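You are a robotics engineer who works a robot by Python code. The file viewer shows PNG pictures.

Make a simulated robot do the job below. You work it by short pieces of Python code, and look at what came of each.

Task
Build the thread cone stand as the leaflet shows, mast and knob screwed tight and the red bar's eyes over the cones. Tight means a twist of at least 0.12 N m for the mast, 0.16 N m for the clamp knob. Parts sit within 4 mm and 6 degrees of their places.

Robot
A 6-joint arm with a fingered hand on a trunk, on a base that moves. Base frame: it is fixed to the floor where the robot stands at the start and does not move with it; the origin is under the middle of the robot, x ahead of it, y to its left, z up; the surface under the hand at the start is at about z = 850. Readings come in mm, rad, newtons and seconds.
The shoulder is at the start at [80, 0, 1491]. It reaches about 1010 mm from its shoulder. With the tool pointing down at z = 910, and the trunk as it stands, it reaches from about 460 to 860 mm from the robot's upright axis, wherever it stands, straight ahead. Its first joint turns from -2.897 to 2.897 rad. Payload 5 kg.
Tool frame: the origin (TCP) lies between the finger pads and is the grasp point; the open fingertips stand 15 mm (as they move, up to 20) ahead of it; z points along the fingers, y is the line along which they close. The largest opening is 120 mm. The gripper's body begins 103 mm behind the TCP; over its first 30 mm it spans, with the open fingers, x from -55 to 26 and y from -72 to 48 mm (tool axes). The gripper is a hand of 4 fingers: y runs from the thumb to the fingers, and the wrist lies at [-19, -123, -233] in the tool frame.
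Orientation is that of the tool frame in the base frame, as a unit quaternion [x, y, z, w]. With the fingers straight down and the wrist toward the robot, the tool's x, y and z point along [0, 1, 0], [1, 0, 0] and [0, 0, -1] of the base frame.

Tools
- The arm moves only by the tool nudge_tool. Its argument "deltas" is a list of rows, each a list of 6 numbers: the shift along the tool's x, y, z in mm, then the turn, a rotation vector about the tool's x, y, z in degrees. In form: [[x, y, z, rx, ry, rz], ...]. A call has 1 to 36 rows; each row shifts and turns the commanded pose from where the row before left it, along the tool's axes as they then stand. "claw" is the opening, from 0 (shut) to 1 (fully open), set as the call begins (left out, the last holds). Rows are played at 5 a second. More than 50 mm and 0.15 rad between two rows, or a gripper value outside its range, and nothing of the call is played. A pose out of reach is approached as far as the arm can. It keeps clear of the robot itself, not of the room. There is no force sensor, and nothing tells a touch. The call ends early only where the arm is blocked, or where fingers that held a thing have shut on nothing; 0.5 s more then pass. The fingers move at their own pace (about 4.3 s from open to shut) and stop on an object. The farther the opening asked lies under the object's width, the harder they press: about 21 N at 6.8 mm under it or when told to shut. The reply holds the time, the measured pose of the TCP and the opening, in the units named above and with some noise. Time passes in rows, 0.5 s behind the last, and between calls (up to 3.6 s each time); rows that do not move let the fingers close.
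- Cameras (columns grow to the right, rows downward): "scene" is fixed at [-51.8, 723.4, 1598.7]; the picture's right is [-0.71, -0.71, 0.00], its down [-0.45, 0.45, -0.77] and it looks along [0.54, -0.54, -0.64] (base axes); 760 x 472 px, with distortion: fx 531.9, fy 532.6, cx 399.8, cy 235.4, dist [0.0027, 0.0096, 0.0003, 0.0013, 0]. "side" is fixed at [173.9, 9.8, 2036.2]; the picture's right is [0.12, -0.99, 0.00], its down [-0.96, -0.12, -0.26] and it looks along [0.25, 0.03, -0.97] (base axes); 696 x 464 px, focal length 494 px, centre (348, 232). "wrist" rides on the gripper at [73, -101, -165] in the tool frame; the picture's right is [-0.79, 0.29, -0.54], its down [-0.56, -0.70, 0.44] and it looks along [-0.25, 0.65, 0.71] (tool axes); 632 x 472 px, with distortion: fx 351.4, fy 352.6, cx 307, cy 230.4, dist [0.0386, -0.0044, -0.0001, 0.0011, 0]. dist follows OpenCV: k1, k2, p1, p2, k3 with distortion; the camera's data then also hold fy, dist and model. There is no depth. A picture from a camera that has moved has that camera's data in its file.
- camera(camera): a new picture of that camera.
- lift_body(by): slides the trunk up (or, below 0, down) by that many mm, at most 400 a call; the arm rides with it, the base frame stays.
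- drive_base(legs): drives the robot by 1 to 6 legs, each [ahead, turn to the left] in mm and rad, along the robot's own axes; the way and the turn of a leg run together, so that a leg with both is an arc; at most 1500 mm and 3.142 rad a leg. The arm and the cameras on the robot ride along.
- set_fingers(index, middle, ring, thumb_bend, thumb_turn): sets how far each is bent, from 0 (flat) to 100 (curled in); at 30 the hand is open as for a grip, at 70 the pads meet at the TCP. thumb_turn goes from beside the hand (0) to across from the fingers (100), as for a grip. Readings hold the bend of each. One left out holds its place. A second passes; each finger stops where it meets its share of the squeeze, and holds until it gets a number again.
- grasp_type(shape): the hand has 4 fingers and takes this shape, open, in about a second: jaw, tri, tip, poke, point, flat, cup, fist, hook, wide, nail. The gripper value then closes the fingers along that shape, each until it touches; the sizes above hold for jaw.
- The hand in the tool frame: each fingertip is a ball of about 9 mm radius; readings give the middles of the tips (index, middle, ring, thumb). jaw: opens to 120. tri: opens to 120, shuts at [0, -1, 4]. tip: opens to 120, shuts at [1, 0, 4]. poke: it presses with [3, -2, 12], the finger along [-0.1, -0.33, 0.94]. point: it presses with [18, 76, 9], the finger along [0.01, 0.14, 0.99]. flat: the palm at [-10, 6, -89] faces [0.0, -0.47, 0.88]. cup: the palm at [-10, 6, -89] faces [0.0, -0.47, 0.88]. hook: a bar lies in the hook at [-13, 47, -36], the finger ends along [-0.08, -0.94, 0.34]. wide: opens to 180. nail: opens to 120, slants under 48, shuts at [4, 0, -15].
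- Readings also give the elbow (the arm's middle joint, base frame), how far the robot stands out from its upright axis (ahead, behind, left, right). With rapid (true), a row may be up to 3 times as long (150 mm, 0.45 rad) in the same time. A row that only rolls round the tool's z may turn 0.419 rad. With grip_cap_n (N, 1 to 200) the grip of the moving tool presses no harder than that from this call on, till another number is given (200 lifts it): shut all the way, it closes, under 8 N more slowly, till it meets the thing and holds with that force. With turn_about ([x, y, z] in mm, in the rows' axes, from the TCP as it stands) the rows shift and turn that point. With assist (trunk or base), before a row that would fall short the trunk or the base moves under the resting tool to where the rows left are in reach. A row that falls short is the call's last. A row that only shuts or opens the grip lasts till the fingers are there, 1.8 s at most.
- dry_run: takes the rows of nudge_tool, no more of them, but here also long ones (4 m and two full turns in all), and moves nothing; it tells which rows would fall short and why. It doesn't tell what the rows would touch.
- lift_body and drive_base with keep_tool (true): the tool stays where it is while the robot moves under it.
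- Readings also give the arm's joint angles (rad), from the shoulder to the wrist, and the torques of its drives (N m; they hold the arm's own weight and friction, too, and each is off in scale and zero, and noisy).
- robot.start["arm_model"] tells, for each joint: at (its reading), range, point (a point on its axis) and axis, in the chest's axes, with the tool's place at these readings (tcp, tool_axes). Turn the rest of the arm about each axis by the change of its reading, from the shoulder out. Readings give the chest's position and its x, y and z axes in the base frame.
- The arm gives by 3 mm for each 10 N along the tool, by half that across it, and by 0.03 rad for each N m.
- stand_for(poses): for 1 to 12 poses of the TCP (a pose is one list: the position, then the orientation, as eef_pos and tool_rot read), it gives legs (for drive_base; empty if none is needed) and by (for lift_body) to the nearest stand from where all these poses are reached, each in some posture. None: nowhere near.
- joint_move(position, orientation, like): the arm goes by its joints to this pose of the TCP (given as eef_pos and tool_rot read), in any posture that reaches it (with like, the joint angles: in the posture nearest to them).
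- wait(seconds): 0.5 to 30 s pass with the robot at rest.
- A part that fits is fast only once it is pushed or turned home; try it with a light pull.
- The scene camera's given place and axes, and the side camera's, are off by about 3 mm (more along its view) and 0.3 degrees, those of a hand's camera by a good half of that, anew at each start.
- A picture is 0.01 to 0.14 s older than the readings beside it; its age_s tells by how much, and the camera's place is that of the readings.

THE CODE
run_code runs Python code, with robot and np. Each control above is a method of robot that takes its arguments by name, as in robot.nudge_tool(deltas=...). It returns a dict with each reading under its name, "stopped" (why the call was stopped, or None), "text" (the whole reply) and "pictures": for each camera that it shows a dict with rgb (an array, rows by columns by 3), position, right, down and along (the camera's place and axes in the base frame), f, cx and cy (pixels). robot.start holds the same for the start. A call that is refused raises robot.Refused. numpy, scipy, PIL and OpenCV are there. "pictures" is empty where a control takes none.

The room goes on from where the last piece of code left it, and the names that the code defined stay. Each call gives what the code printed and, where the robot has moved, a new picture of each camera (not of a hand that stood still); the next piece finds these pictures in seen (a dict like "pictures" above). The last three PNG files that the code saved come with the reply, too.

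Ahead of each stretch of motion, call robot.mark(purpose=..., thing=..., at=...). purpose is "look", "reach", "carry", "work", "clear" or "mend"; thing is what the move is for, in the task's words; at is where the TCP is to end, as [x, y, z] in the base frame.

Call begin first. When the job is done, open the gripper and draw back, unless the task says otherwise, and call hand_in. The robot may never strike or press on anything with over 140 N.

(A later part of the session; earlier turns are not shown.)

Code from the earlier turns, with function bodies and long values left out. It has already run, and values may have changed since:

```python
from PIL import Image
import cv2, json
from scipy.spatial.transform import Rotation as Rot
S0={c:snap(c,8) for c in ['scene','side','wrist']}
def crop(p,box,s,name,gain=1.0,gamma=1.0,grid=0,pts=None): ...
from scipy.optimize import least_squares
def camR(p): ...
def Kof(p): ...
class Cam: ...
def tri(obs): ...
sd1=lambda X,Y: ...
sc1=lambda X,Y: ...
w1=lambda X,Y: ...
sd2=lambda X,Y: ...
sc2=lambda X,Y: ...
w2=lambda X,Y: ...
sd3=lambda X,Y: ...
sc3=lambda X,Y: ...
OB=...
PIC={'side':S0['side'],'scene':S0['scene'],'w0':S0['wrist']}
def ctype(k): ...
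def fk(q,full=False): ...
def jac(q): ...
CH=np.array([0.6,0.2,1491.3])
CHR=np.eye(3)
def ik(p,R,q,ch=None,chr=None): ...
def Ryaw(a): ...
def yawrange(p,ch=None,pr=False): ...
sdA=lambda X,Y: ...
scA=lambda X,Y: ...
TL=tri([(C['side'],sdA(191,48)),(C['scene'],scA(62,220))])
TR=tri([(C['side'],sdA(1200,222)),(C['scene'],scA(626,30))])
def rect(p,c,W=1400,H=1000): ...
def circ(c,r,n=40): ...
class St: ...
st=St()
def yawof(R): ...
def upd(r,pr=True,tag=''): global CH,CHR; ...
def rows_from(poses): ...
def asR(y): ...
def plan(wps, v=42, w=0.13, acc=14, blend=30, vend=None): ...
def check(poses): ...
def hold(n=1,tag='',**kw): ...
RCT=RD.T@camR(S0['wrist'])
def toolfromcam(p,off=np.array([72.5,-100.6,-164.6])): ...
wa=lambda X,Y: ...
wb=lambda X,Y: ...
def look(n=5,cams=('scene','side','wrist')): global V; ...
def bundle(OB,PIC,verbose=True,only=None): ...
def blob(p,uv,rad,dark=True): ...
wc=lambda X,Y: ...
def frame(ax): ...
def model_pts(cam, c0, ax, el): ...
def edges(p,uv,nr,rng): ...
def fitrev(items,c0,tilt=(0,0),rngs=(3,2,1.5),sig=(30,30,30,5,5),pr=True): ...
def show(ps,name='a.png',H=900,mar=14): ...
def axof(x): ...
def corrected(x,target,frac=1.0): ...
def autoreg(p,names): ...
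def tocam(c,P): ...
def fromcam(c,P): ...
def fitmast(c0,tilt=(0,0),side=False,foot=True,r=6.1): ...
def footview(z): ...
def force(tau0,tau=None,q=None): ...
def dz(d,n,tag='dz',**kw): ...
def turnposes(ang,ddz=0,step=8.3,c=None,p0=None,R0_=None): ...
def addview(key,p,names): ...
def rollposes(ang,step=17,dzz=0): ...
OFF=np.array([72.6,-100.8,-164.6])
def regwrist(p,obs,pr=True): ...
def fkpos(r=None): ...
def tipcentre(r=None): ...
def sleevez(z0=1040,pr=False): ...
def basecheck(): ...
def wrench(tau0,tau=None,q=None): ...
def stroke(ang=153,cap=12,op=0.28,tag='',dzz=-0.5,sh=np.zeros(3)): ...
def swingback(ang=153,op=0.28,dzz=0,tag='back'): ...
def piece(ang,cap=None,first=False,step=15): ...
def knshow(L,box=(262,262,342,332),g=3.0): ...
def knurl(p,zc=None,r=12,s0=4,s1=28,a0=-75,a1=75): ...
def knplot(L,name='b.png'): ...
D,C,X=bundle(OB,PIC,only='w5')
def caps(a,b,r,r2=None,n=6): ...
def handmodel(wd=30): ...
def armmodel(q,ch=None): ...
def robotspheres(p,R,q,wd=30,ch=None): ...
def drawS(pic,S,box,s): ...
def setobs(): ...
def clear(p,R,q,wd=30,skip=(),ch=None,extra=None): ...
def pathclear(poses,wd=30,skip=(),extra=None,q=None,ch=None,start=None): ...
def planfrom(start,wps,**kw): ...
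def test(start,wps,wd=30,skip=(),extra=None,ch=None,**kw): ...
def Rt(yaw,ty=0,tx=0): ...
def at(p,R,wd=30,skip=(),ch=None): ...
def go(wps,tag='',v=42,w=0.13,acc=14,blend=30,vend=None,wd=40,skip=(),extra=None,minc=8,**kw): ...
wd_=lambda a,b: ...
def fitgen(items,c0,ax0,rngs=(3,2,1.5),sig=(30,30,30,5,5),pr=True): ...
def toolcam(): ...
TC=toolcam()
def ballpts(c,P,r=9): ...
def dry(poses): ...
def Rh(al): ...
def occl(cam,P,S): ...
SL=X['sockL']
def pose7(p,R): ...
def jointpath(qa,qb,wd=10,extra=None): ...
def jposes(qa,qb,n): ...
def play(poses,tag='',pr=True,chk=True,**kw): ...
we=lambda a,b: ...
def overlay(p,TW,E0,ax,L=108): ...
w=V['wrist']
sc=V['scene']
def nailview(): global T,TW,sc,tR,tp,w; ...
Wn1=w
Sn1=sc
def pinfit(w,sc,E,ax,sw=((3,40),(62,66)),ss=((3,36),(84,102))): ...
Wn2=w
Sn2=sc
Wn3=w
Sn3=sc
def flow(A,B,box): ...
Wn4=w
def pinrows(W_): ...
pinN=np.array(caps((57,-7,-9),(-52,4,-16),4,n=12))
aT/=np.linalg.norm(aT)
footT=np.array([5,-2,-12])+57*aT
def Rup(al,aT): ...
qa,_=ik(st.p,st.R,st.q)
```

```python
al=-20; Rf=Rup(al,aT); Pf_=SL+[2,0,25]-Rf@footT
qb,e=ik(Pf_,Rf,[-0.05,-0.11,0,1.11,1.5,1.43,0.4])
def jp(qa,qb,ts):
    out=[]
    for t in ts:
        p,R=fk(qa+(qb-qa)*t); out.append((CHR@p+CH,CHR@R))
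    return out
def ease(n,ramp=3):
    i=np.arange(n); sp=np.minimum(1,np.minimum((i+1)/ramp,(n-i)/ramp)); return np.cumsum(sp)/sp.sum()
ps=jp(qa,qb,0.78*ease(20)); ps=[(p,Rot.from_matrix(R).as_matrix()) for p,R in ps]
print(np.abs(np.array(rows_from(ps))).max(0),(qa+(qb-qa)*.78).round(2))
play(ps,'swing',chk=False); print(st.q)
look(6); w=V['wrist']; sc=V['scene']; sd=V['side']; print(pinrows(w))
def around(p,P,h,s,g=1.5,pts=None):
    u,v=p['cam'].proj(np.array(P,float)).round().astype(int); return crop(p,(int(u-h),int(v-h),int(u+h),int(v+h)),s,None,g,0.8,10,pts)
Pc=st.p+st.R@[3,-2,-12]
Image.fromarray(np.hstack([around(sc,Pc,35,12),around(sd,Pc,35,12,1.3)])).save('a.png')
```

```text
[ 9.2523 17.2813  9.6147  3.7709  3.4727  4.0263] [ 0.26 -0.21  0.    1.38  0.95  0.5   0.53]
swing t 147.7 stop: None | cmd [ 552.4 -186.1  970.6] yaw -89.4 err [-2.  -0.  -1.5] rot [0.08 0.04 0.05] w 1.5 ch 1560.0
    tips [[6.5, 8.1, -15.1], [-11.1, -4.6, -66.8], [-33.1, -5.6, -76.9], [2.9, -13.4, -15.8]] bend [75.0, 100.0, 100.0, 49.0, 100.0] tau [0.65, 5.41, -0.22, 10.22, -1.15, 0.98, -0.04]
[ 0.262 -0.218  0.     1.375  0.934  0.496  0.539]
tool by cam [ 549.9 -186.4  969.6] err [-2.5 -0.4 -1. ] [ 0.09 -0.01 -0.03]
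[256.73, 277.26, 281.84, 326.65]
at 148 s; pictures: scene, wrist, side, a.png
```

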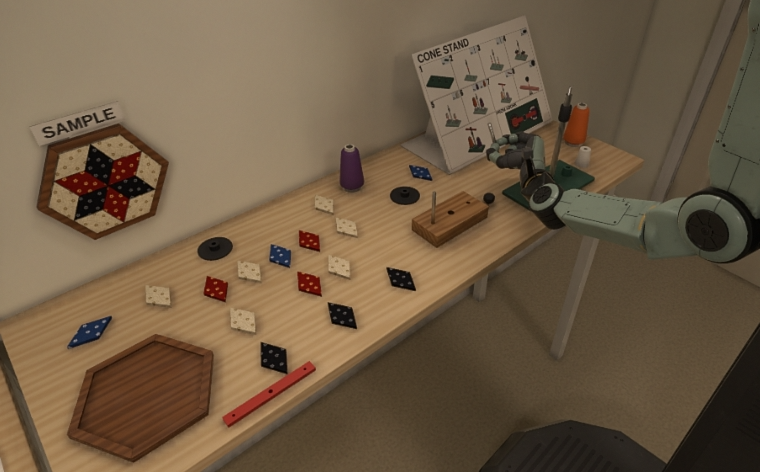

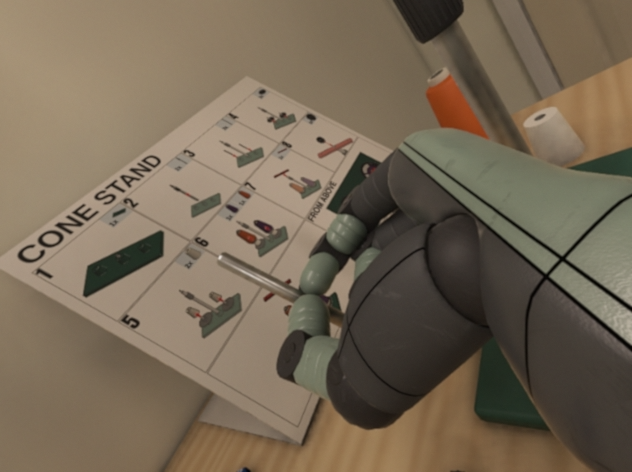

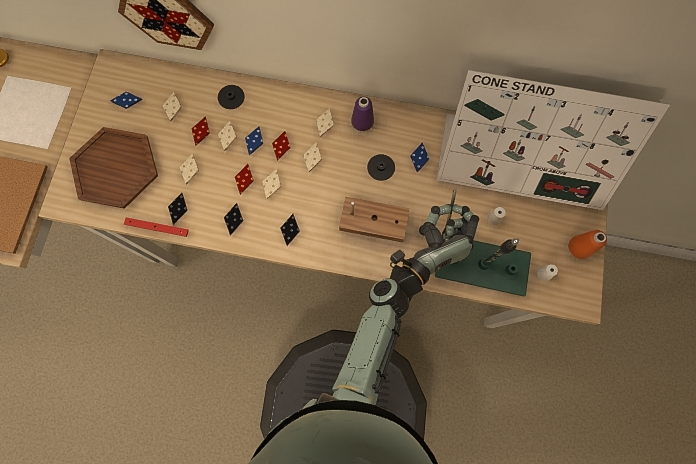

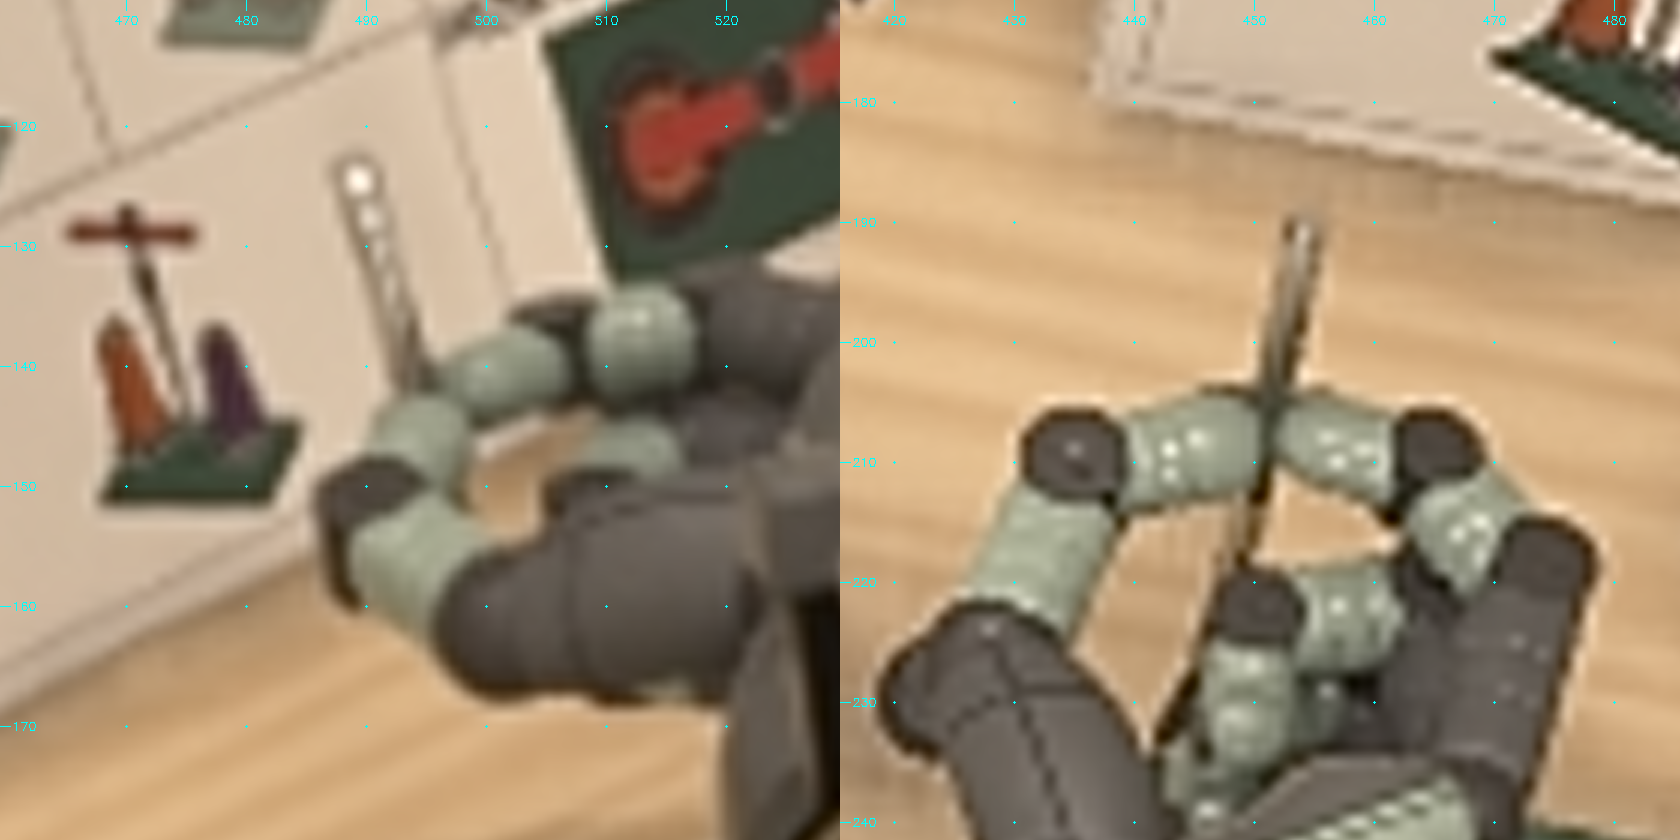

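```python
autoreg(w,[('holdA',4.5,True),('orange',6,True)]); tp,tR=w['tool']
top=tri([(w['cam'],(219.0,257.0)),(sc['cam'],(488.9,122.9)),(sd['cam'],(454.2,190.3))]); print(top,tR.T@(top-tp),[ (p['cam'].proj(top)).round(1) for p in(w,sc,sd)])
mid=tp+tR@[5,-2,-12]
it=[(w,('s',3,40,3.7,3.7,(1,-1))),(w,('s',62,66,3.7,3.7,(1,-1))),(sc,('s',3,42,3.7,3.7,(1,-1))),(sd,('s',3,42,3.7,3.7,(1,-1))),(sd,('s',80,95,3.7,3.7,(1,-1)))]
c0,ax=fitgen(it,top,mid-top,rngs=(1.5,1.2,1),sig=(1.5,1.5,1.5,5,5)); show([w,sc,sd])
e=tR.T@(c0-tp); a=tR.T@ax; print('end',e.round(2),'axis',a.round(4),'at x=5',(e+a*(5-e[0])/a[0]).round(2),'foot',(e+a*108.5).round(2))
Wsw=w
crop(w,(210,235,355,340),8,'b.png',1.7,0.7,10);
```

```text
reg [ 1.68  4.39 -2.1  -0.01  0.01 -0.02] [[3.6, 2.4], [-0.5, -0.4]] tool [ 548.7 -183.   966. ] -cmd [-3.6  3.1 -4.6]
[ 563.40746606 -179.70418816 1020.58392211] [56.47627974  2.30720939  3.87386605] [array([217.4, 252.6]), array([488.2, 124. ]), array([454.4, 190.4])]
fit [ 564.76 -181.66 1019.81] [-0.5385  0.0457 -0.8414] sd [1.22 0.46 1.63 0.73 1.16] rms px [0.18, 0.36, 0.3, 0.39, 0.2]
end [55.79  4.19  5.36] axis [-0.9204 -0.1345 -0.3672] at x=5 [  5.    -3.23 -14.9 ] foot [-44.07 -10.41 -34.48]
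at 148 s; pictures: a.png, b.png
```

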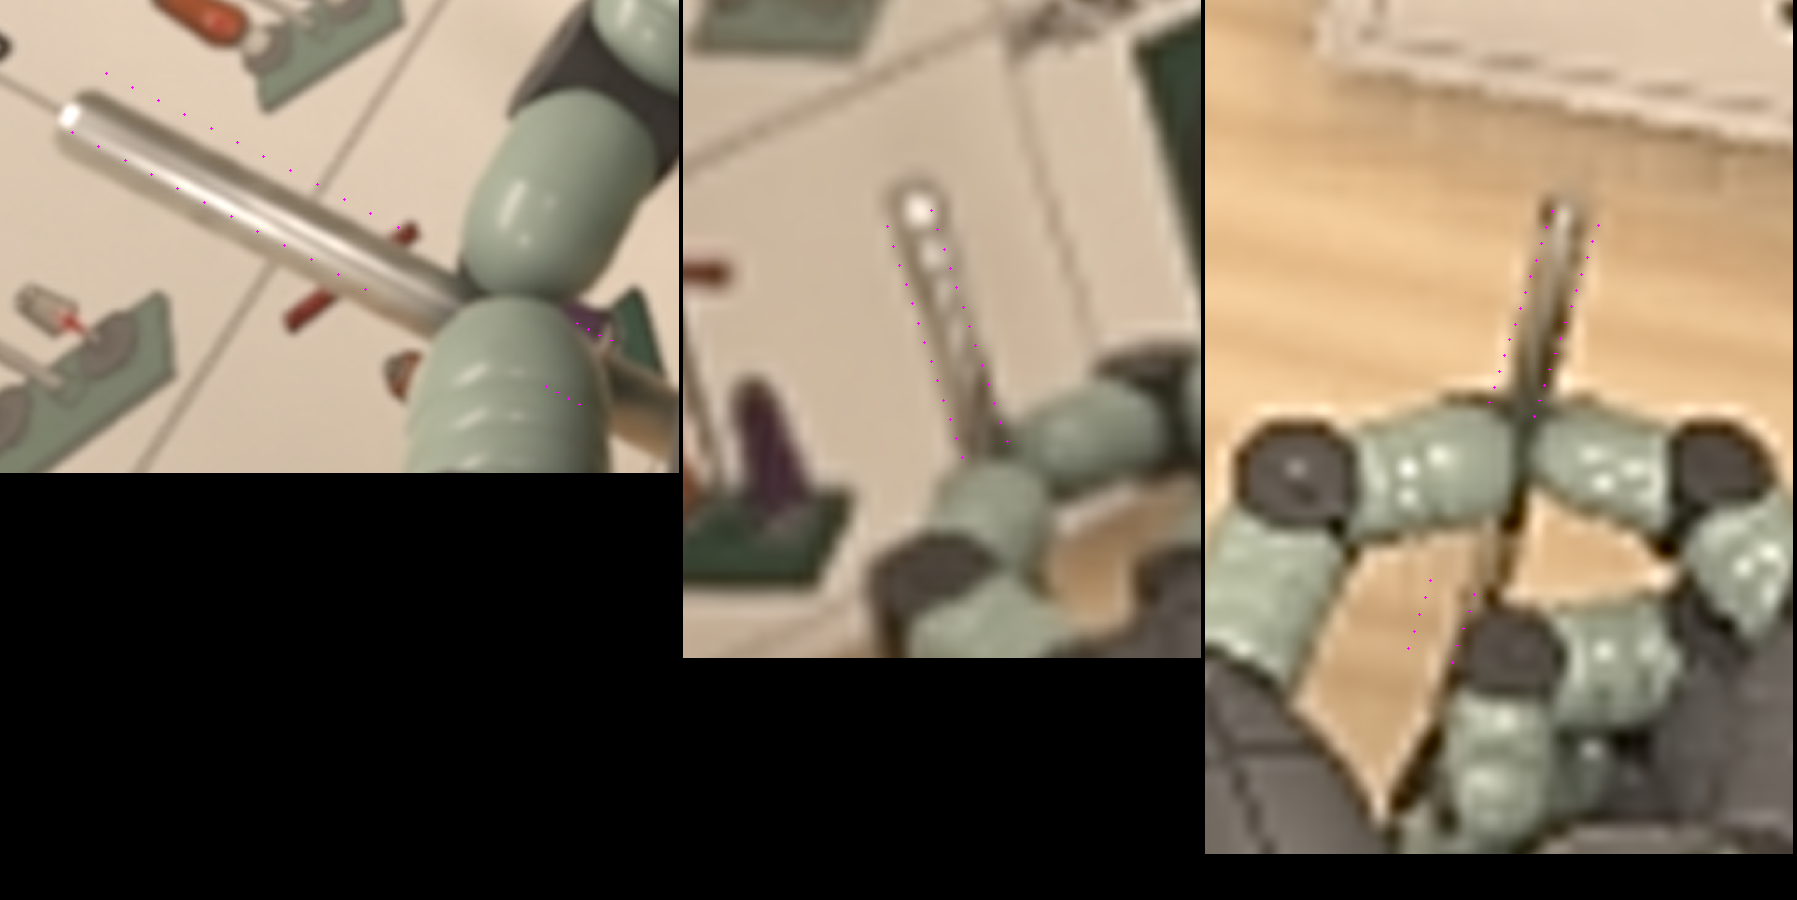

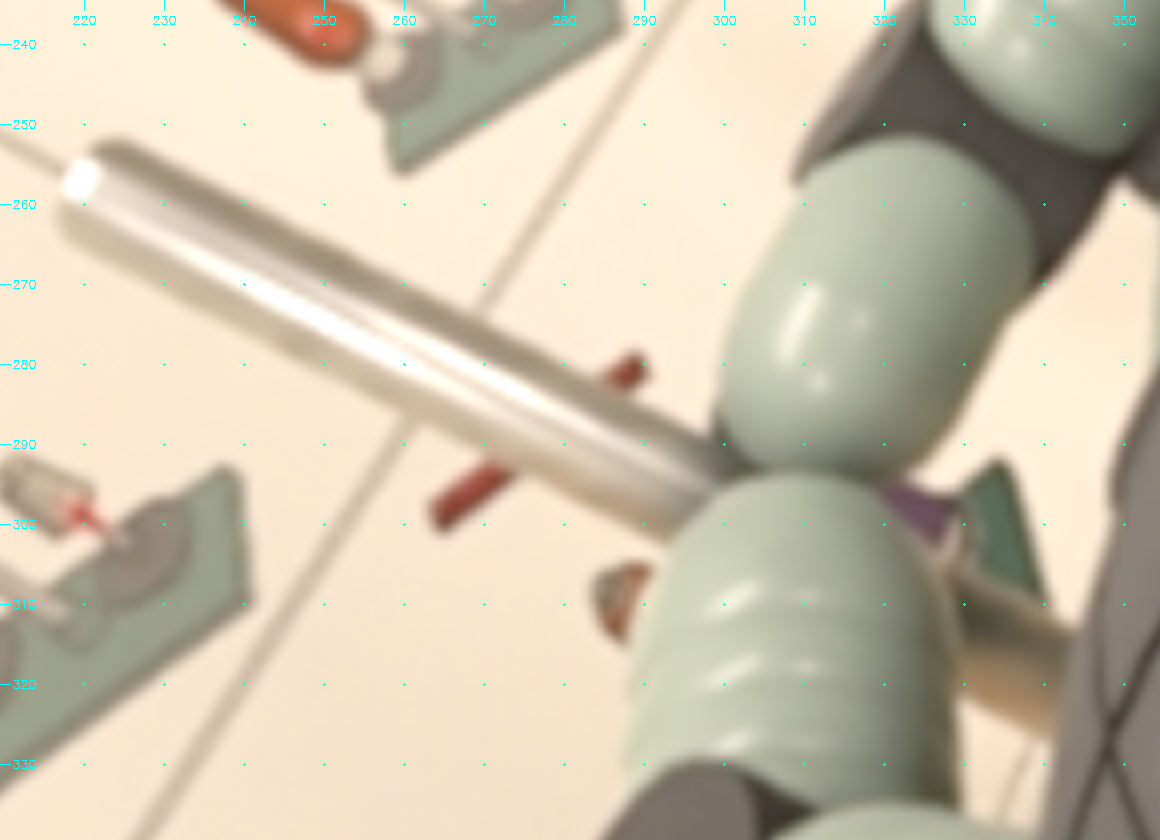

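```python
w['cam']=Cam(w,D['wrist']); L=np.array([X['holdA'],X['orange'],X['holdB'],X['leafBL'],X['plFL']]); print(w['cam'].proj(L).round(1))
crop(w,(410,50,600,180),7,'b.png',1.4,0.8,10,w['cam'].proj(L))
Image.fromarray(np.hstack([crop(p,(480,195,520,235),16,None,1.3,0.8,10) for p in(S0['side'],sd)])).save('c.png')
tR=camR(w)@RCT.T; tp=w['position']-tR@OFF; w['tool']=(tp,tR)
top=tri([(w['cam'],(219.0,257.0)),(sc['cam'],(488.9,122.9)),(sd['cam'],(454.2,190.3))]); print(top,tR.T@(top-tp),[ (p['cam'].proj(top)).round(1) for p in(w,sc,sd)])
mid=tp+tR@[5,-2,-12]
it=[(w,('s',3,40,3.7,3.7,(1,-1))),(w,('s',64,68,3.7,3.7,(1,-1))),(sc,('s',3,42,3.7,3.7,(1,-1))),(sd,('s',3,42,3.7,3.7,(1,-1))),(sd,('s',80,95,3.7,3.7,(1,-1)))]
c0,ax=fitgen(it,top,mid-top,rngs=(1.5,1.2,1),sig=(1.5,1.5,1.5,5,5)); show([w,sc,sd])
e=tR.T@(c0-tp); a=tR.T@ax; print('end',e.round(2),'axis',a.round(4),'at x=5',(e+a*(5-e[0])/a[0]).round(2),'foot',(e+a*108.5).round(2))
```

```text
[[389.5 251. ]
 [433.2  74.9]
 [535.4 117.7]
 [297.1 443.6]
 [468.8 412.6]]
[ 562.04798913 -179.58614311 1023.2369152 ] [55.52205988 -1.53451832  1.565697  ] [array([217.2, 257.3]), array([488.8, 123.2]), array([454.6, 190.5])]
fit [ 560.07 -179.03 1023.75] [-0.3838 -0.0808 -0.9199] sd [0.93 0.36 1.58 0.59 0.79] rms px [0.34, 0.08, 0.39, 0.21, 0.27]
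end [55.7  -2.06 -0.48] axis [-0.9798 -0.0149 -0.1995] at x=5 [  5.    -2.83 -10.8 ] foot [-50.61  -3.67 -22.12]
at 148 s; pictures: b.png, c.png, a.png
```

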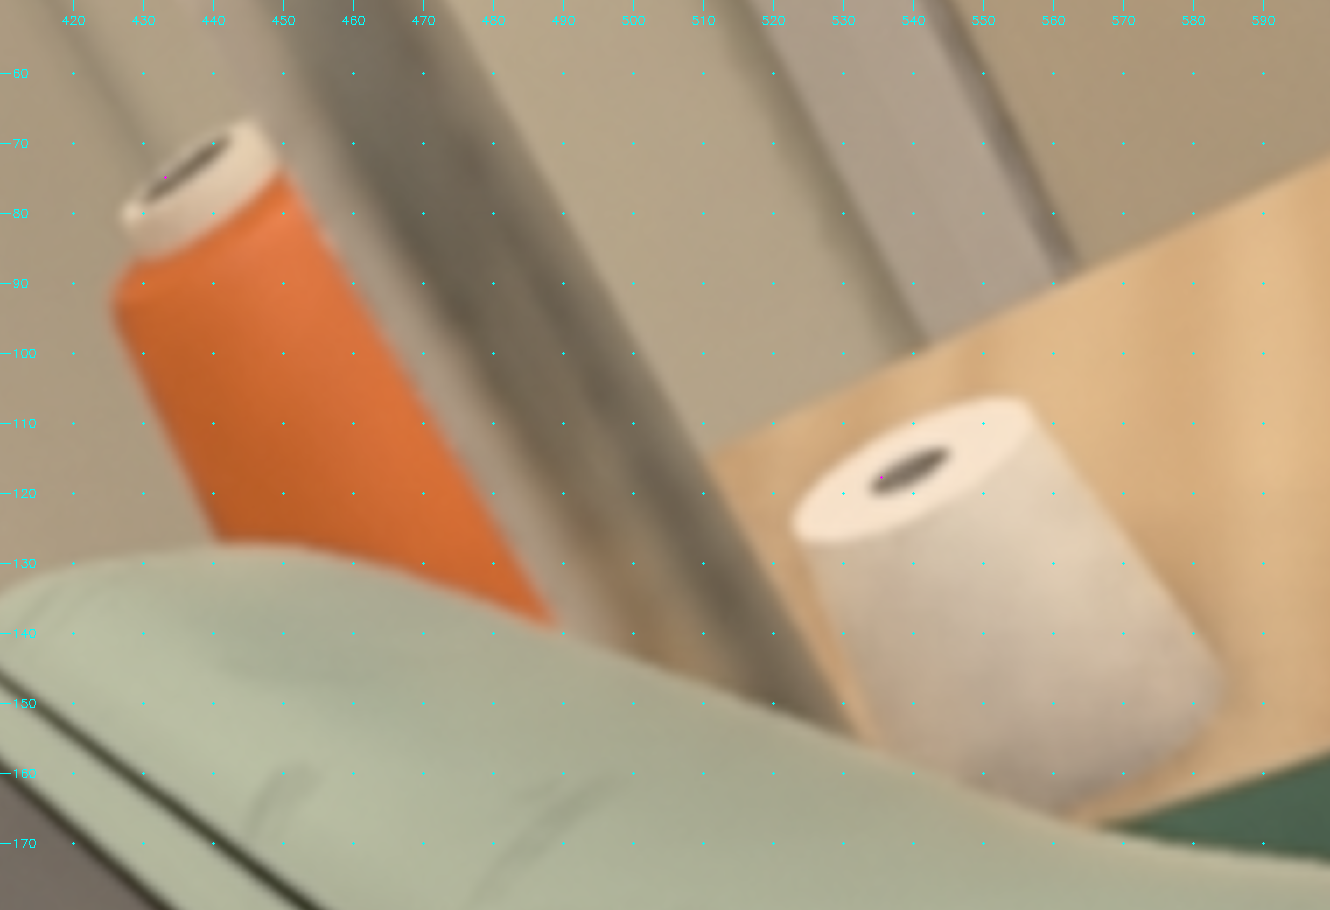

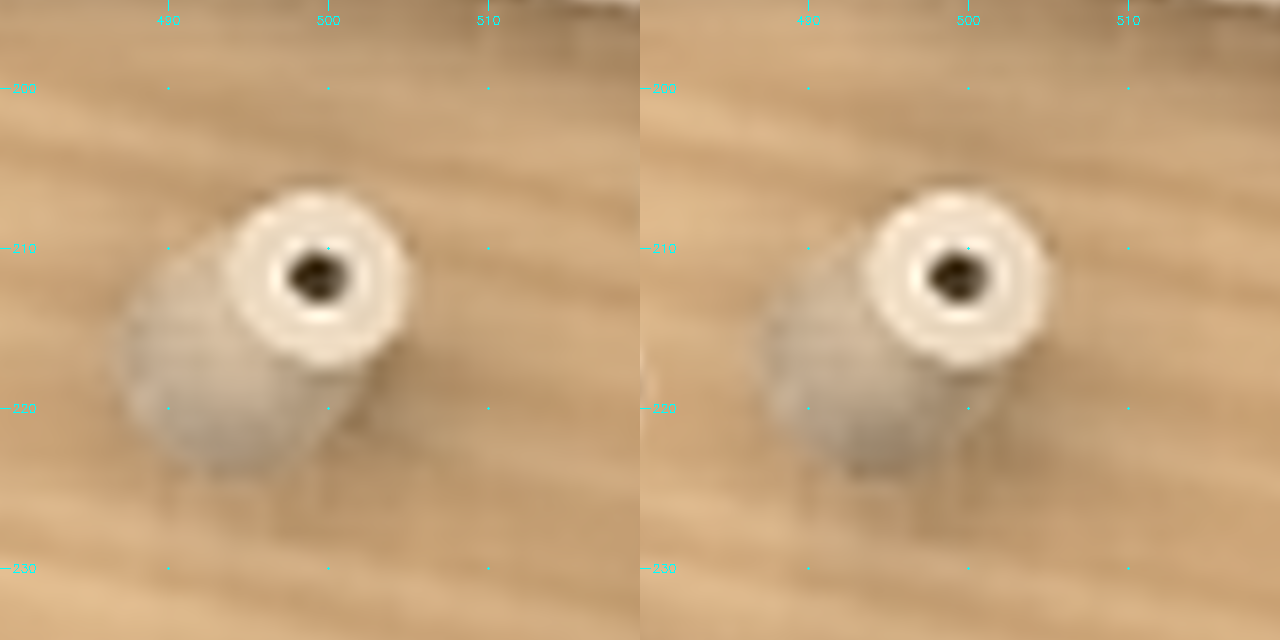

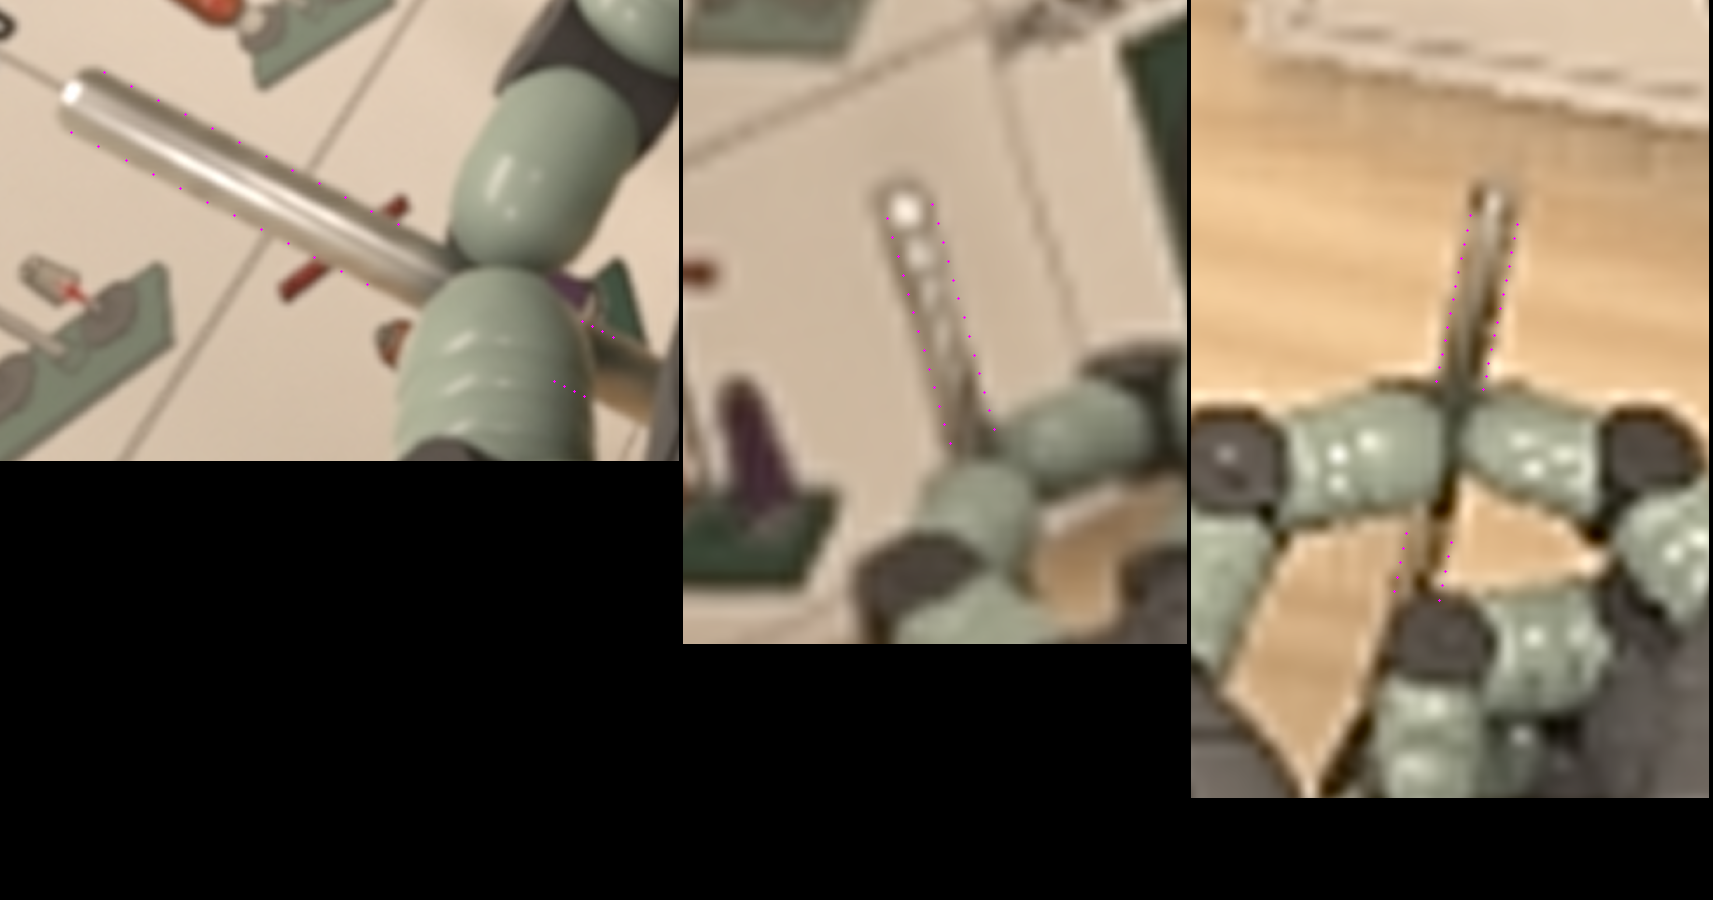

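```python
S0['side']['cam']=C['side']; S0['scene']['cam']=C['scene']
def tile(items,h=12,s=16,name='a.png',ncol=4):
    ims=[]
    for p,P in items:
        uv=p['cam'].proj(np.array(P,float)); u,v=uv.round().astype(int); ims.append(np.pad(crop(p,(int(u-h),int(v-h),int(u+h),int(v+h)),s,None,1.5,0.8,5,uv),((2,2),(2,2),(0,0))))
    while len(ims)%ncol: ims.append(ims[0]*0)
    Image.fromarray(np.vstack([np.hstack(ims[i:i+ncol]) for i in range(0,len(ims),ncol)])).save(name)
PIC['w3']['cam']=C['w3']
tile([(S0['side'],TL),(S0['scene'],TL),(w,TL),(PIC['w3'],TL),(S0['side'],TR),(S0['scene'],TR),(w,TR),(w,X['leafBL'])])
```

```text
at 148 s; pictures: a.png
```

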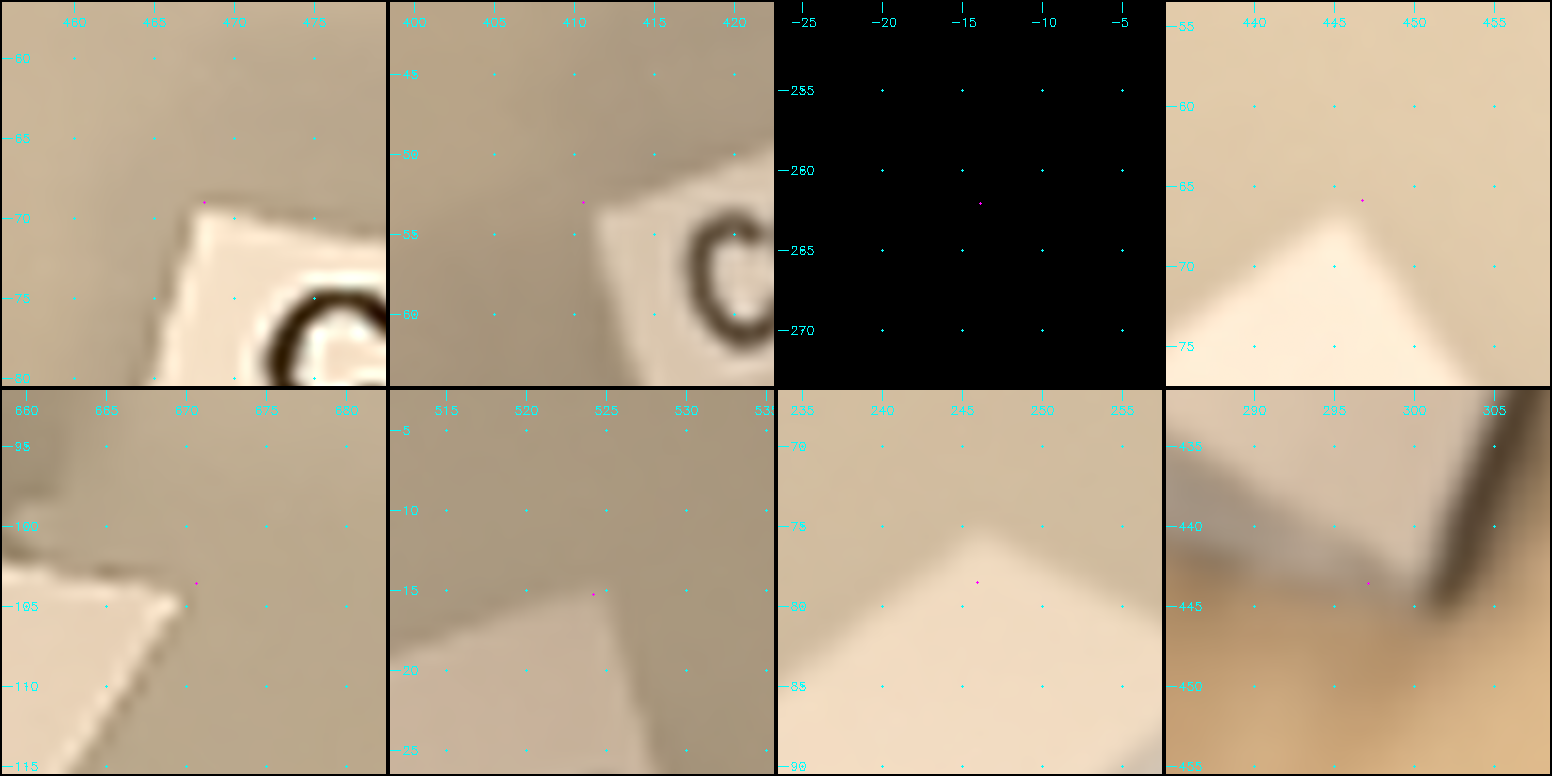

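```python
PIC['w6']=w
OB['TL']=dict(side=(467.6,68.9),scene=(411.0,53.3),w3=(445.7,66.0))
OB['TR']=dict(side=(670.0,104.2),scene=(524.9,14.7),w6=(246.1,75.3))
OB['leafBL']['w6']=(300.2,445.0); OB['orange']['w6']=blob(w,(436.3,73.8),5); OB['holdB']['w6']=(539.4,116.8); OB['orange']['w6']=(436.2,73.9)
OB['pintop']=dict(w6=(218.8,257.0),scene=(488.9,122.9),side=(454.2,190.3))
Xold=X; Dold=D
D,C,X=bundle(OB,PIC); print((X['sockL']-Xold['sockL']).round(2))
```

```text
side [ 1.75 -1.18  2.98 -0.08  0.11 -0.03]
scene [ 3.76 -0.65  3.55 -0.24  0.16  0.2 ]
wrist [-1.46 -0.13  2.35 -0.12  0.03 -0.04]
[[-0.32  0.38 -0.77 -0.01 -0.02 -0.01]
 [-0.08 -0.38 -0.17 -0.01  0.   -0.  ]
 [-0.64 -0.64  0.3   0.02 -0.01 -0.01]
 [ 0.76  0.37 -0.26 -0.01  0.03  0.  ]
 [ 0.15  0.25  0.02 -0.01  0.01  0.01]
 [-0.01 -0.27  0.52  0.01 -0.    0.02]
 [-0.19  0.2   0.5  -0.01 -0.01 -0.  ]]
discA [667.  -18.6 866.9] {'side': [0.0, -0.0], 'scene': [0.1, 0.1], 'w0': [-0.1, -0.1], 'w1': [0.3, -0.1], 'w3': [-0.0, 0.2], 'w5': [-0.0, 0.0]}
pinL [526.2  39.6 963.2] {'side': [-0.2, -0.0], 'scene': [-0.0, 0.1], 'w1': [-0.2, 0.0], 'w2': [0.1, -0.1], 'w5': [0.1, -0.0]}
pinR [518.9 -70.3 961.9] {'side': [-0.1, -0.2], 'scene': [-0.1, -0.1], 'w1': [0.1, 0.3], 'w2': [-0.2, 0.0]}
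mastsh [ 521.8  -15.5 1068.9] {'side': [-0.0, -0.3], 'scene': [0.3, 0.1], 'w1': [-0.1, -0.0]}
masttop [ 522.   -15.6 1085.2] {'side': [0.1, -0.1], 'scene': [0.3, 0.1], 'w1': [-0.0, -0.2]}
knob [ 511.7 -141.2  868.4] {'side': [0.1, -0.4], 'scene': [0.1, 0.0], 'w0': [-0.1, 0.1]}
blkFL [567.3  61.5 881.7] {'side': [-0.1, -0.1], 'scene': [-0.3, -0.3], 'w1': [-0.2, 0.1], 'w2': [-0.2, 0.3]}
blkFR [556.3 -97.9 882.2] {'side': [-0.3, 0.3], 'scene': [-0.3, -0.3], 'w0': [0.2, 0.0], 'w1': [-0.0, 0.1], 'w5': [0.1, 0.1]}
blkNR [477.  -91.8 882.2] {'side': [0.2, 0.1], 'scene': [0.2, -0.3], 'w5': [-0.5, 0.0]}
blkNL [488.8  66.6 882.8] {'side': [0.1, -0.0], 'scene': [0.2, 0.1], 'w1': [0.1, -0.3]}
sockL [ 450.7 -225.4  882.9] {'side': [0.0, 0.0], 'scene': [0.1, -0.1], 'w0': [-0.1, 0.0], 'w3': [-0.1, -0.0], 'w4': [-0.2, -0.0]}
sockR [ 437.9 -354.7  882.9] {'scene': [-0.2, -0.0], 'w0': [0.1, 0.2], 'side': [0.0, 0.1], 'w3': [0.0, -0.2], 'w4': [0.0, -0.0]}
studtop [ 444.4 -290.1  893.5] {'side': [0.3, 0.2], 'scene': [-0.1, 0.0], 'w0': [-0.1, -0.2]}
holdA [ 568.7 -313.8  896.3] {'side': [0.0, -0.1], 'scene': [-0.0, -0.0], 'w0': [0.2, 0.1], 'w4': [0.0, 0.2]}
plFL [ 508.7 -187.3  859.5] {'side': [0.2, -0.1], 'scene': [-0.2, -0.1], 'w0': [-0.3, -0.1], 'w3': [0.0, 0.3]}
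plFR [ 487.  -403.1  861.3] {'scene': [-0.3, -0.1], 'w0': [0.1, 0.1], 'side': [-0.2, 0.2], 'w3': [0.1, 0.1]}
plNL [ 401.6 -176.4  860. ] {'side': [-0.0, -0.1], 'scene': [0.1, 0.0]}
orange [ 514.8 -521.3  963.3] {'side': [0.1, 0.1], 'scene': [0.0, 0.1], 'w0': [0.0, -0.2], 'w4': [0.2, -0.0], 'w6': [-0.2, 0.1]}
bluedot [ 702.4 -114.6  859.1] {'side': [0.0, 0.0], 'scene': [-0.0, 0.2], 'w0': [-0.0, -0.1], 'w3': [-0.1, 0.0], 'w5': [0.2, -0.2]}
barL [446.5 582.4 857.9] {'side': [0.0, 0.1], 'scene': [-0.1, -0.0]}
barC [441.3 517.8 858.9] {'side': [0.1, 0.1], 'scene': [-0.1, -0.0]}
barR [436.2 453.  858.8] {'side': [-0.0, -0.1], 'scene': [0.0, 0.0]}
discB [817.9 398.9 867.2] {'side': [-0.0, 0.1], 'scene': [-0.1, -0.1], 'w1': [-0.0, 0.1]}
purple [786.2  43.1 962.5] {'side': [-0.1, -0.0], 'scene': [0.1, 0.1], 'w3': [0.2, -0.1]}
leafBL [ 650.2 -161.8  854.3] {'side': [-0.3, -0.1], 'scene': [0.8, 0.2], 'w0': [0.1, 0.1], 'w2': [0.2, -0.5], 'w6': [0.1, -0.1]}
plNR [ 380.8 -394.1  860.6] {'side': [-0.0, -0.2], 'scene': [0.2, 0.1]}
holdB [ 442.1 -440.9  896.2] {'side': [0.0, 0.1], 'scene': [-0.1, -0.0], 'w4': [0.0, -0.0], 'w6': [0.0, 0.0]}
TL [ 798.6 -171.6 1117. ] {'side': [0.1, 0.3], 'scene': [-0.3, 0.1], 'w3': [0.2, -0.1]}
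TR [ 768.  -591.  1116.5] {'side': [-0.0, -0.0], 'scene': [0.1, -0.1], 'w6': [0.1, 0.1]}
pintop [ 561.6 -178.8 1022.7] {'w6': [-0.0, 0.0], 'scene': [-0.1, -0.0], 'side': [0.1, 0.1]}
[-0.19 -0.02 -1.7 ]
at 148 s; pictures: none, as the robot has not moved
```

```python
def toolof(c):
    tR=c.R@TC.R.T; return c.t-tR@TC.t,tR
def regwrist(p,obs,pr=True):
    sig=np.array([.8,.8,.8,.04,.04,.04]); Xs=np.array([o[0] for o in obs]); U=np.array([o[1] for o in obs])
    s=least_squares(lambda d:np.r_[d/sig,(Cam(p,D['wrist']+d).proj(Xs)-U).ravel()/0.3],np.zeros(6),loss='soft_l1')
    p['cam']=Cam(p,D['wrist']+s.x); p['tool']=toolof(p['cam']); tp=p['tool'][0]
    if pr: print('reg',s.x.round(2),(p['cam'].proj(Xs)-U).round(1).tolist(),'tool',tp.round(1),'-cmd',(tp-p['cmd'][0]).round(1))
X['holeR']=Xold['holeR']+[0,0,-2]; SL=X['sockL']; SR=X['sockR']; STUD=(SL+SR)/2; ZT=852.5
w['cam']=C['w6']; sc['cam']=C['scene']; sd['cam']=C['side']; tp,tR=toolof(w['cam']); print(tp-st.p)
top=X['pintop']; mid=tp+tR@[5,-2,-12]
it=[(w,('s',3,40,3.7,3.7,(1,-1))),(w,('s',68,72,3.7,3.7,(1,-1))),(sc,('s',3,42,3.7,3.7,(1,-1))),(sd,('s',3,42,3.7,3.7,(1,-1))),(sd,('s',80,95,3.7,3.7,(1,-1)))]
c0,ax=fitgen(it,top,mid-top,rngs=(1.5,1.2,1),sig=(.7,.7,.7,5,5))
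e=tR.T@(c0-tp); a=tR.T@ax; print('end',e.round(2),'axis',a.round(4),'at x=5',(e+a*(5-e[0])/a[0]).round(2),'foot',(e+a*109).round(2))
T=np.array(st.r['fingertips']); TW=T@tR.T+tp
Image.fromarray(np.hstack([around(p,Pc,30,14,1.4,overlay(p,TW,c0,ax)) for p in(sc,sd)])).save('a.png')
aT=a; topT=e; footT=e+a*109
ed0=np.array([372.4,-49.8]); ed1=np.array([352.9,-348.1]); en=np.array([ed0[1]-ed1[1],-(ed0[0]-ed1[0])]); en/=np.linalg.norm(en)
pu=(SL-SR)[:2]/np.linalg.norm((SL-SR)[:2]); pv=np.array([pu[1],-pu[0]])
def tableclear(p,R,q):
    S=robotspheres(p,R,q,8); S=S[(S[:,:3]-p)@R[:,2]<-25]
    dx=np.maximum(-((S[:,:2]-ed0)@en),0); t=(np.hypot(dx,np.maximum(S[:,2]-ZT,0))-S[:,3])
    d=S[:,:2]-STUD[:2]; pl=np.sqrt(np.maximum(abs(d@pu)-110,0)**2+np.maximum(abs(d@pv)-55,0)**2+np.maximum(S[:,2]-ZT-10,0)**2)-S[:,3]
    return round(t.min()),(R.T@(S[t.argmin(),:3]-p)).round(0).tolist(),round(pl.min())
for al in(0,-6,-12,-20):
    Rf=Rup(al,aT); P=lambda h:SL+[0,0,h]-Rf@footT
    ps=plan([(P(25)+[25,8,0],Rup(al+4,aT)),(P(20),Rf),(P(-14),Rf)]); qe,e_=ik(P(-12),Rf,qb); S=robotspheres(P(4),Rf,qe,8)
    print(al,qe.round(2),dry(ps).split('\n')[0][:100],'vis',[round(occl(C[k],SL,S)) for k in('scene','side')],tableclear(P(0),Rf,qe),tableclear(P(-12),Rf,qe),pathclear(ps,8))
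```

```text
[-0.08277562 -0.80054912 -1.74542296]
fit [ 561.92 -179.04 1022.58] [-0.3925 -0.0813 -0.9161] sd [0.53 0.28 0.68 0.68 0.4 ] rms px [0.33, 0.42, 0.42, 0.23, 0.26]
end [55.12 -2.36 -0.92] axis [-0.9779 -0.0139 -0.2088] at x=5 [  5.    -3.07 -11.62] foot [-51.46  -3.87 -23.68]
0 [ 0.58 -0.05  0.    0.69  0.08  1.1   1.64] every row is in reach vis [1, 1] (10, [-36.0, -24.0, -123.0], 11) (-2, [-35.0, -13.0, -117.0], 0) {'ikerr': 0.0, 'mast': 2.1, 'jm': 0.64}
-6 [ 0.45 -0.05  0.    0.69  0.34  1.13  1.48] every row is in reach vis [-5, 3] (9, [-36.0, -24.0, -123.0], 13) (-2, [-35.0, -13.0, -117.0], 2) {'ikerr': 0.0, 'mast': 5.7, 'jm': 0.63}
-12 [ 0.33 -0.03  0.    0.67  0.58  1.2   1.35] every row is in reach vis [-9, 5] (8, [-36.0, -34.0, -129.0], 14) (-3, [-36.0, -24.0, -123.0], 3) {'ikerr': 0.0, 'mast': 9.7, 'jm': 0.61}
-20 [0.19 0.03 0.   0.61 0.84 1.31 1.23] every row is in reach vis [-14, 7] (2, [-19.0, -58.0, -148.0], 16) (-8, [-19.0, -58.0, -148.0], 4) {'ikerr': 0.0, 'mast': 15.8, 'jm': 0.54}
at 148 s; pictures: scene, wrist, side, a.png
```

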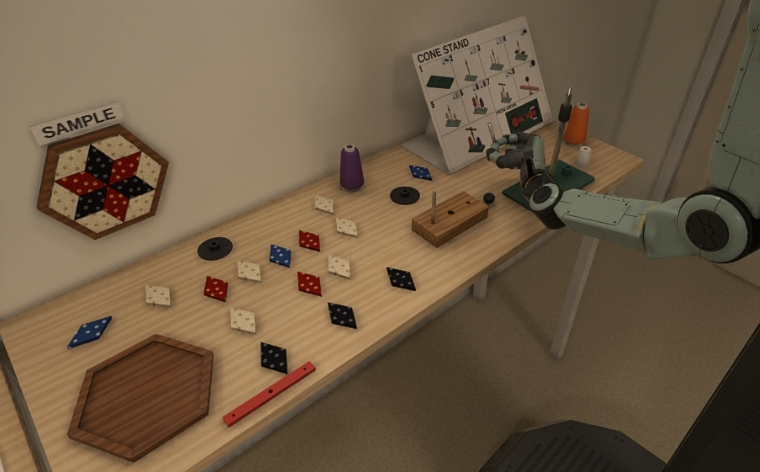

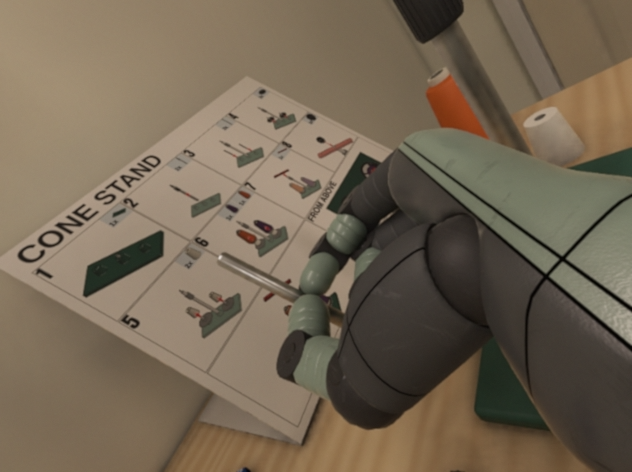

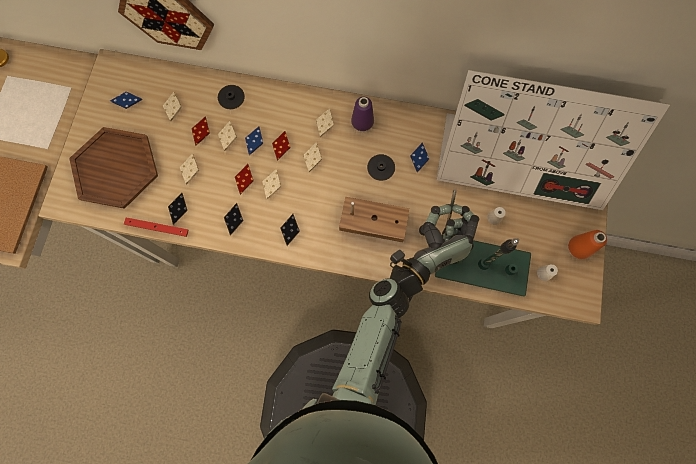

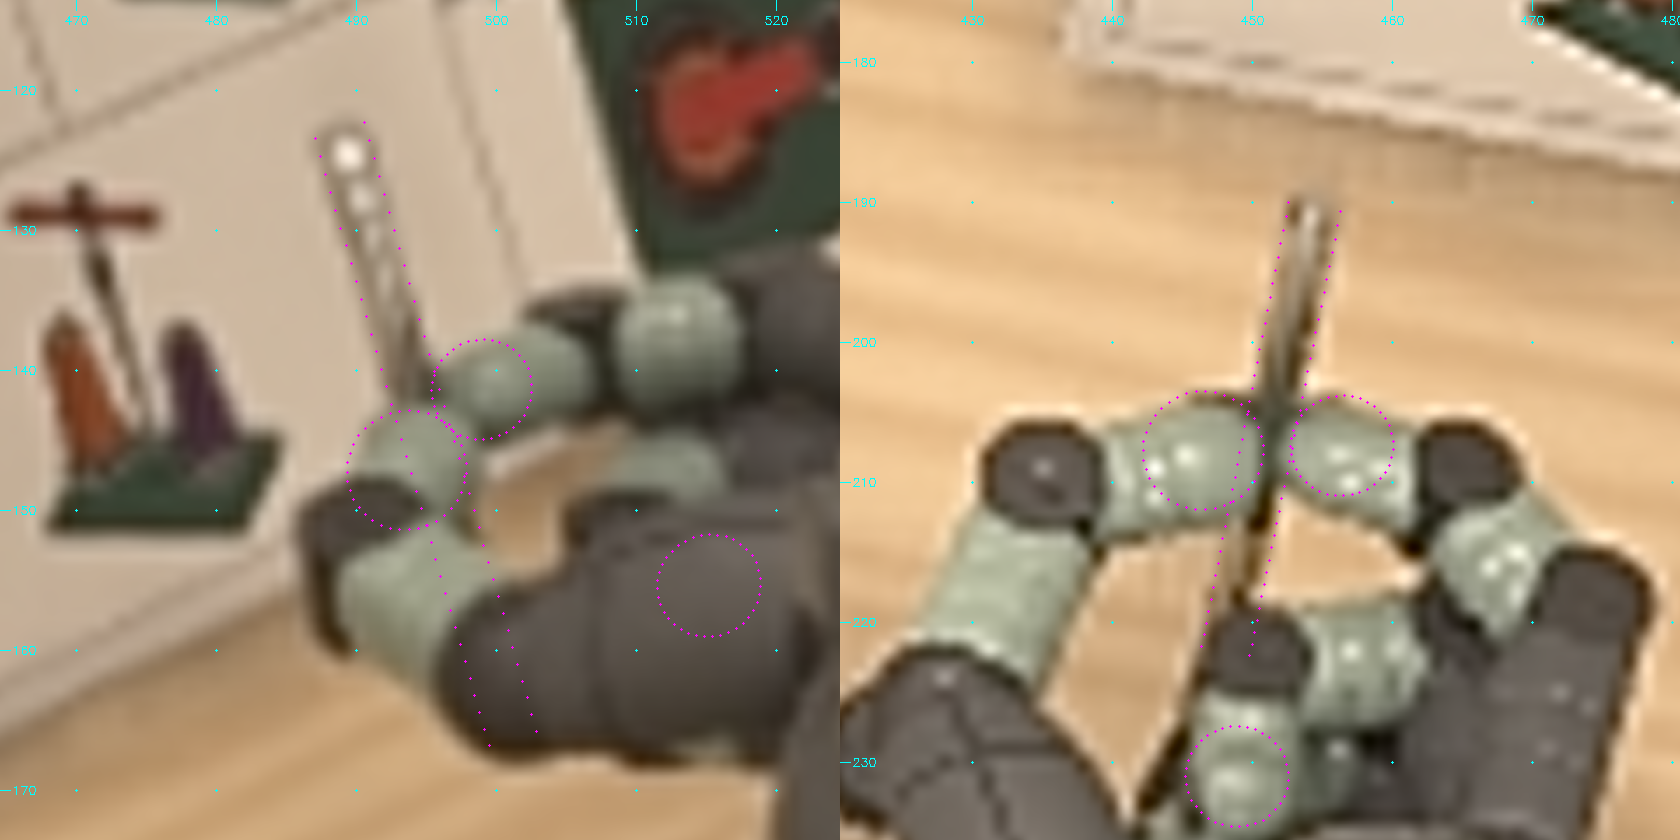

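```python
def lean(aT,deg): return Rot.from_euler('y',deg,degrees=True).as_matrix()@aT
print(aT,lean(aT,3))
Rf=Rup(-14,lean(aT,3)); bias=np.array([-0.1,-0.8,-1.7]); P=lambda h:SL+[0,0,h]-Rf@footT-bias
qe,_=ik(P(-12),Rf,qb); print(tableclear(P(-12)+bias,Rf,qe))
go([(P(24)+[25,10,0],Rup(-12,lean(aT,6))),(P(20),Rf,8),(P(6),Rf)],'to socket',v=16,w=0.06,acc=6,vend=4,wd=8,minc=6)
tau_free=st.tau.copy()
look(8); w=V['wrist']; sc=V['scene']; sd=V['side']
names=['holdA','orange','holdB','leafBL','TL','TR','bluedot','discA','knob']; L=np.array([X[k] for k in names]); print(dict(zip(names,w['cam'].proj(L).round(1).tolist())))
Pc=SL+[0,0,55]
Image.fromarray(np.hstack([around(sc,Pc,35,12,1.6,sc['cam'].proj(circ(SL,5))),around(sd,Pc,25,16.8,1.5,sd['cam'].proj(circ(SL,5)))])).save('a.png')
Image.fromarray(np.hstack([crop(p,(210,235,355,340),6,None,1.5,0.7,10) for p in(Wsw,w)])).save('b.png')
```

```text
[-0.9778507  -0.01385804 -0.20884436] [-0.98744066 -0.01385804 -0.1573814 ]
(1, [-36.0, -34.0, -129.0], 6)
clearance {'ikerr': 0.0, 'mast': 13.4, 'jm': 0.9} 12 rows
to socket t 150.4 stop: None | cmd [ 464.9 -231.4  945.2] yaw -104.1 err [-2.2 -0.4 -0.7] rot [-0.11  0.06 -0.27] w 1.5 ch 1560.0
    tips [[6.5, 8.1, -15.1], [-11.1, -4.6, -66.8], [-33.1, -5.6, -76.9], [2.9, -13.4, -15.8]] bend [75.0, 100.0, 100.0, 49.0, 100.0] tau [0.24, 5.65, -0.05, 7.77, -1.29, 1.46, -0.05]
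tool by cam [ 461.  -233.1  943.4] err [-3.9 -1.7 -1.8] [-0.06 -0.04 -0.24]
{'holdA': [310.2, 332.2], 'orange': [314.8, 164.0], 'holdB': [391.3, 172.7], 'leafBL': [267.6, 588.5], 'TL': [-68.0, 487.0], 'TR': [181.6, 214.7], 'bluedot': [209.3, 696.9], 'discA': [120.0, 1090.3], 'knob': [355.0, 600.4]}
at 150 s; pictures: scene, wrist, side, a.png, b.png
```

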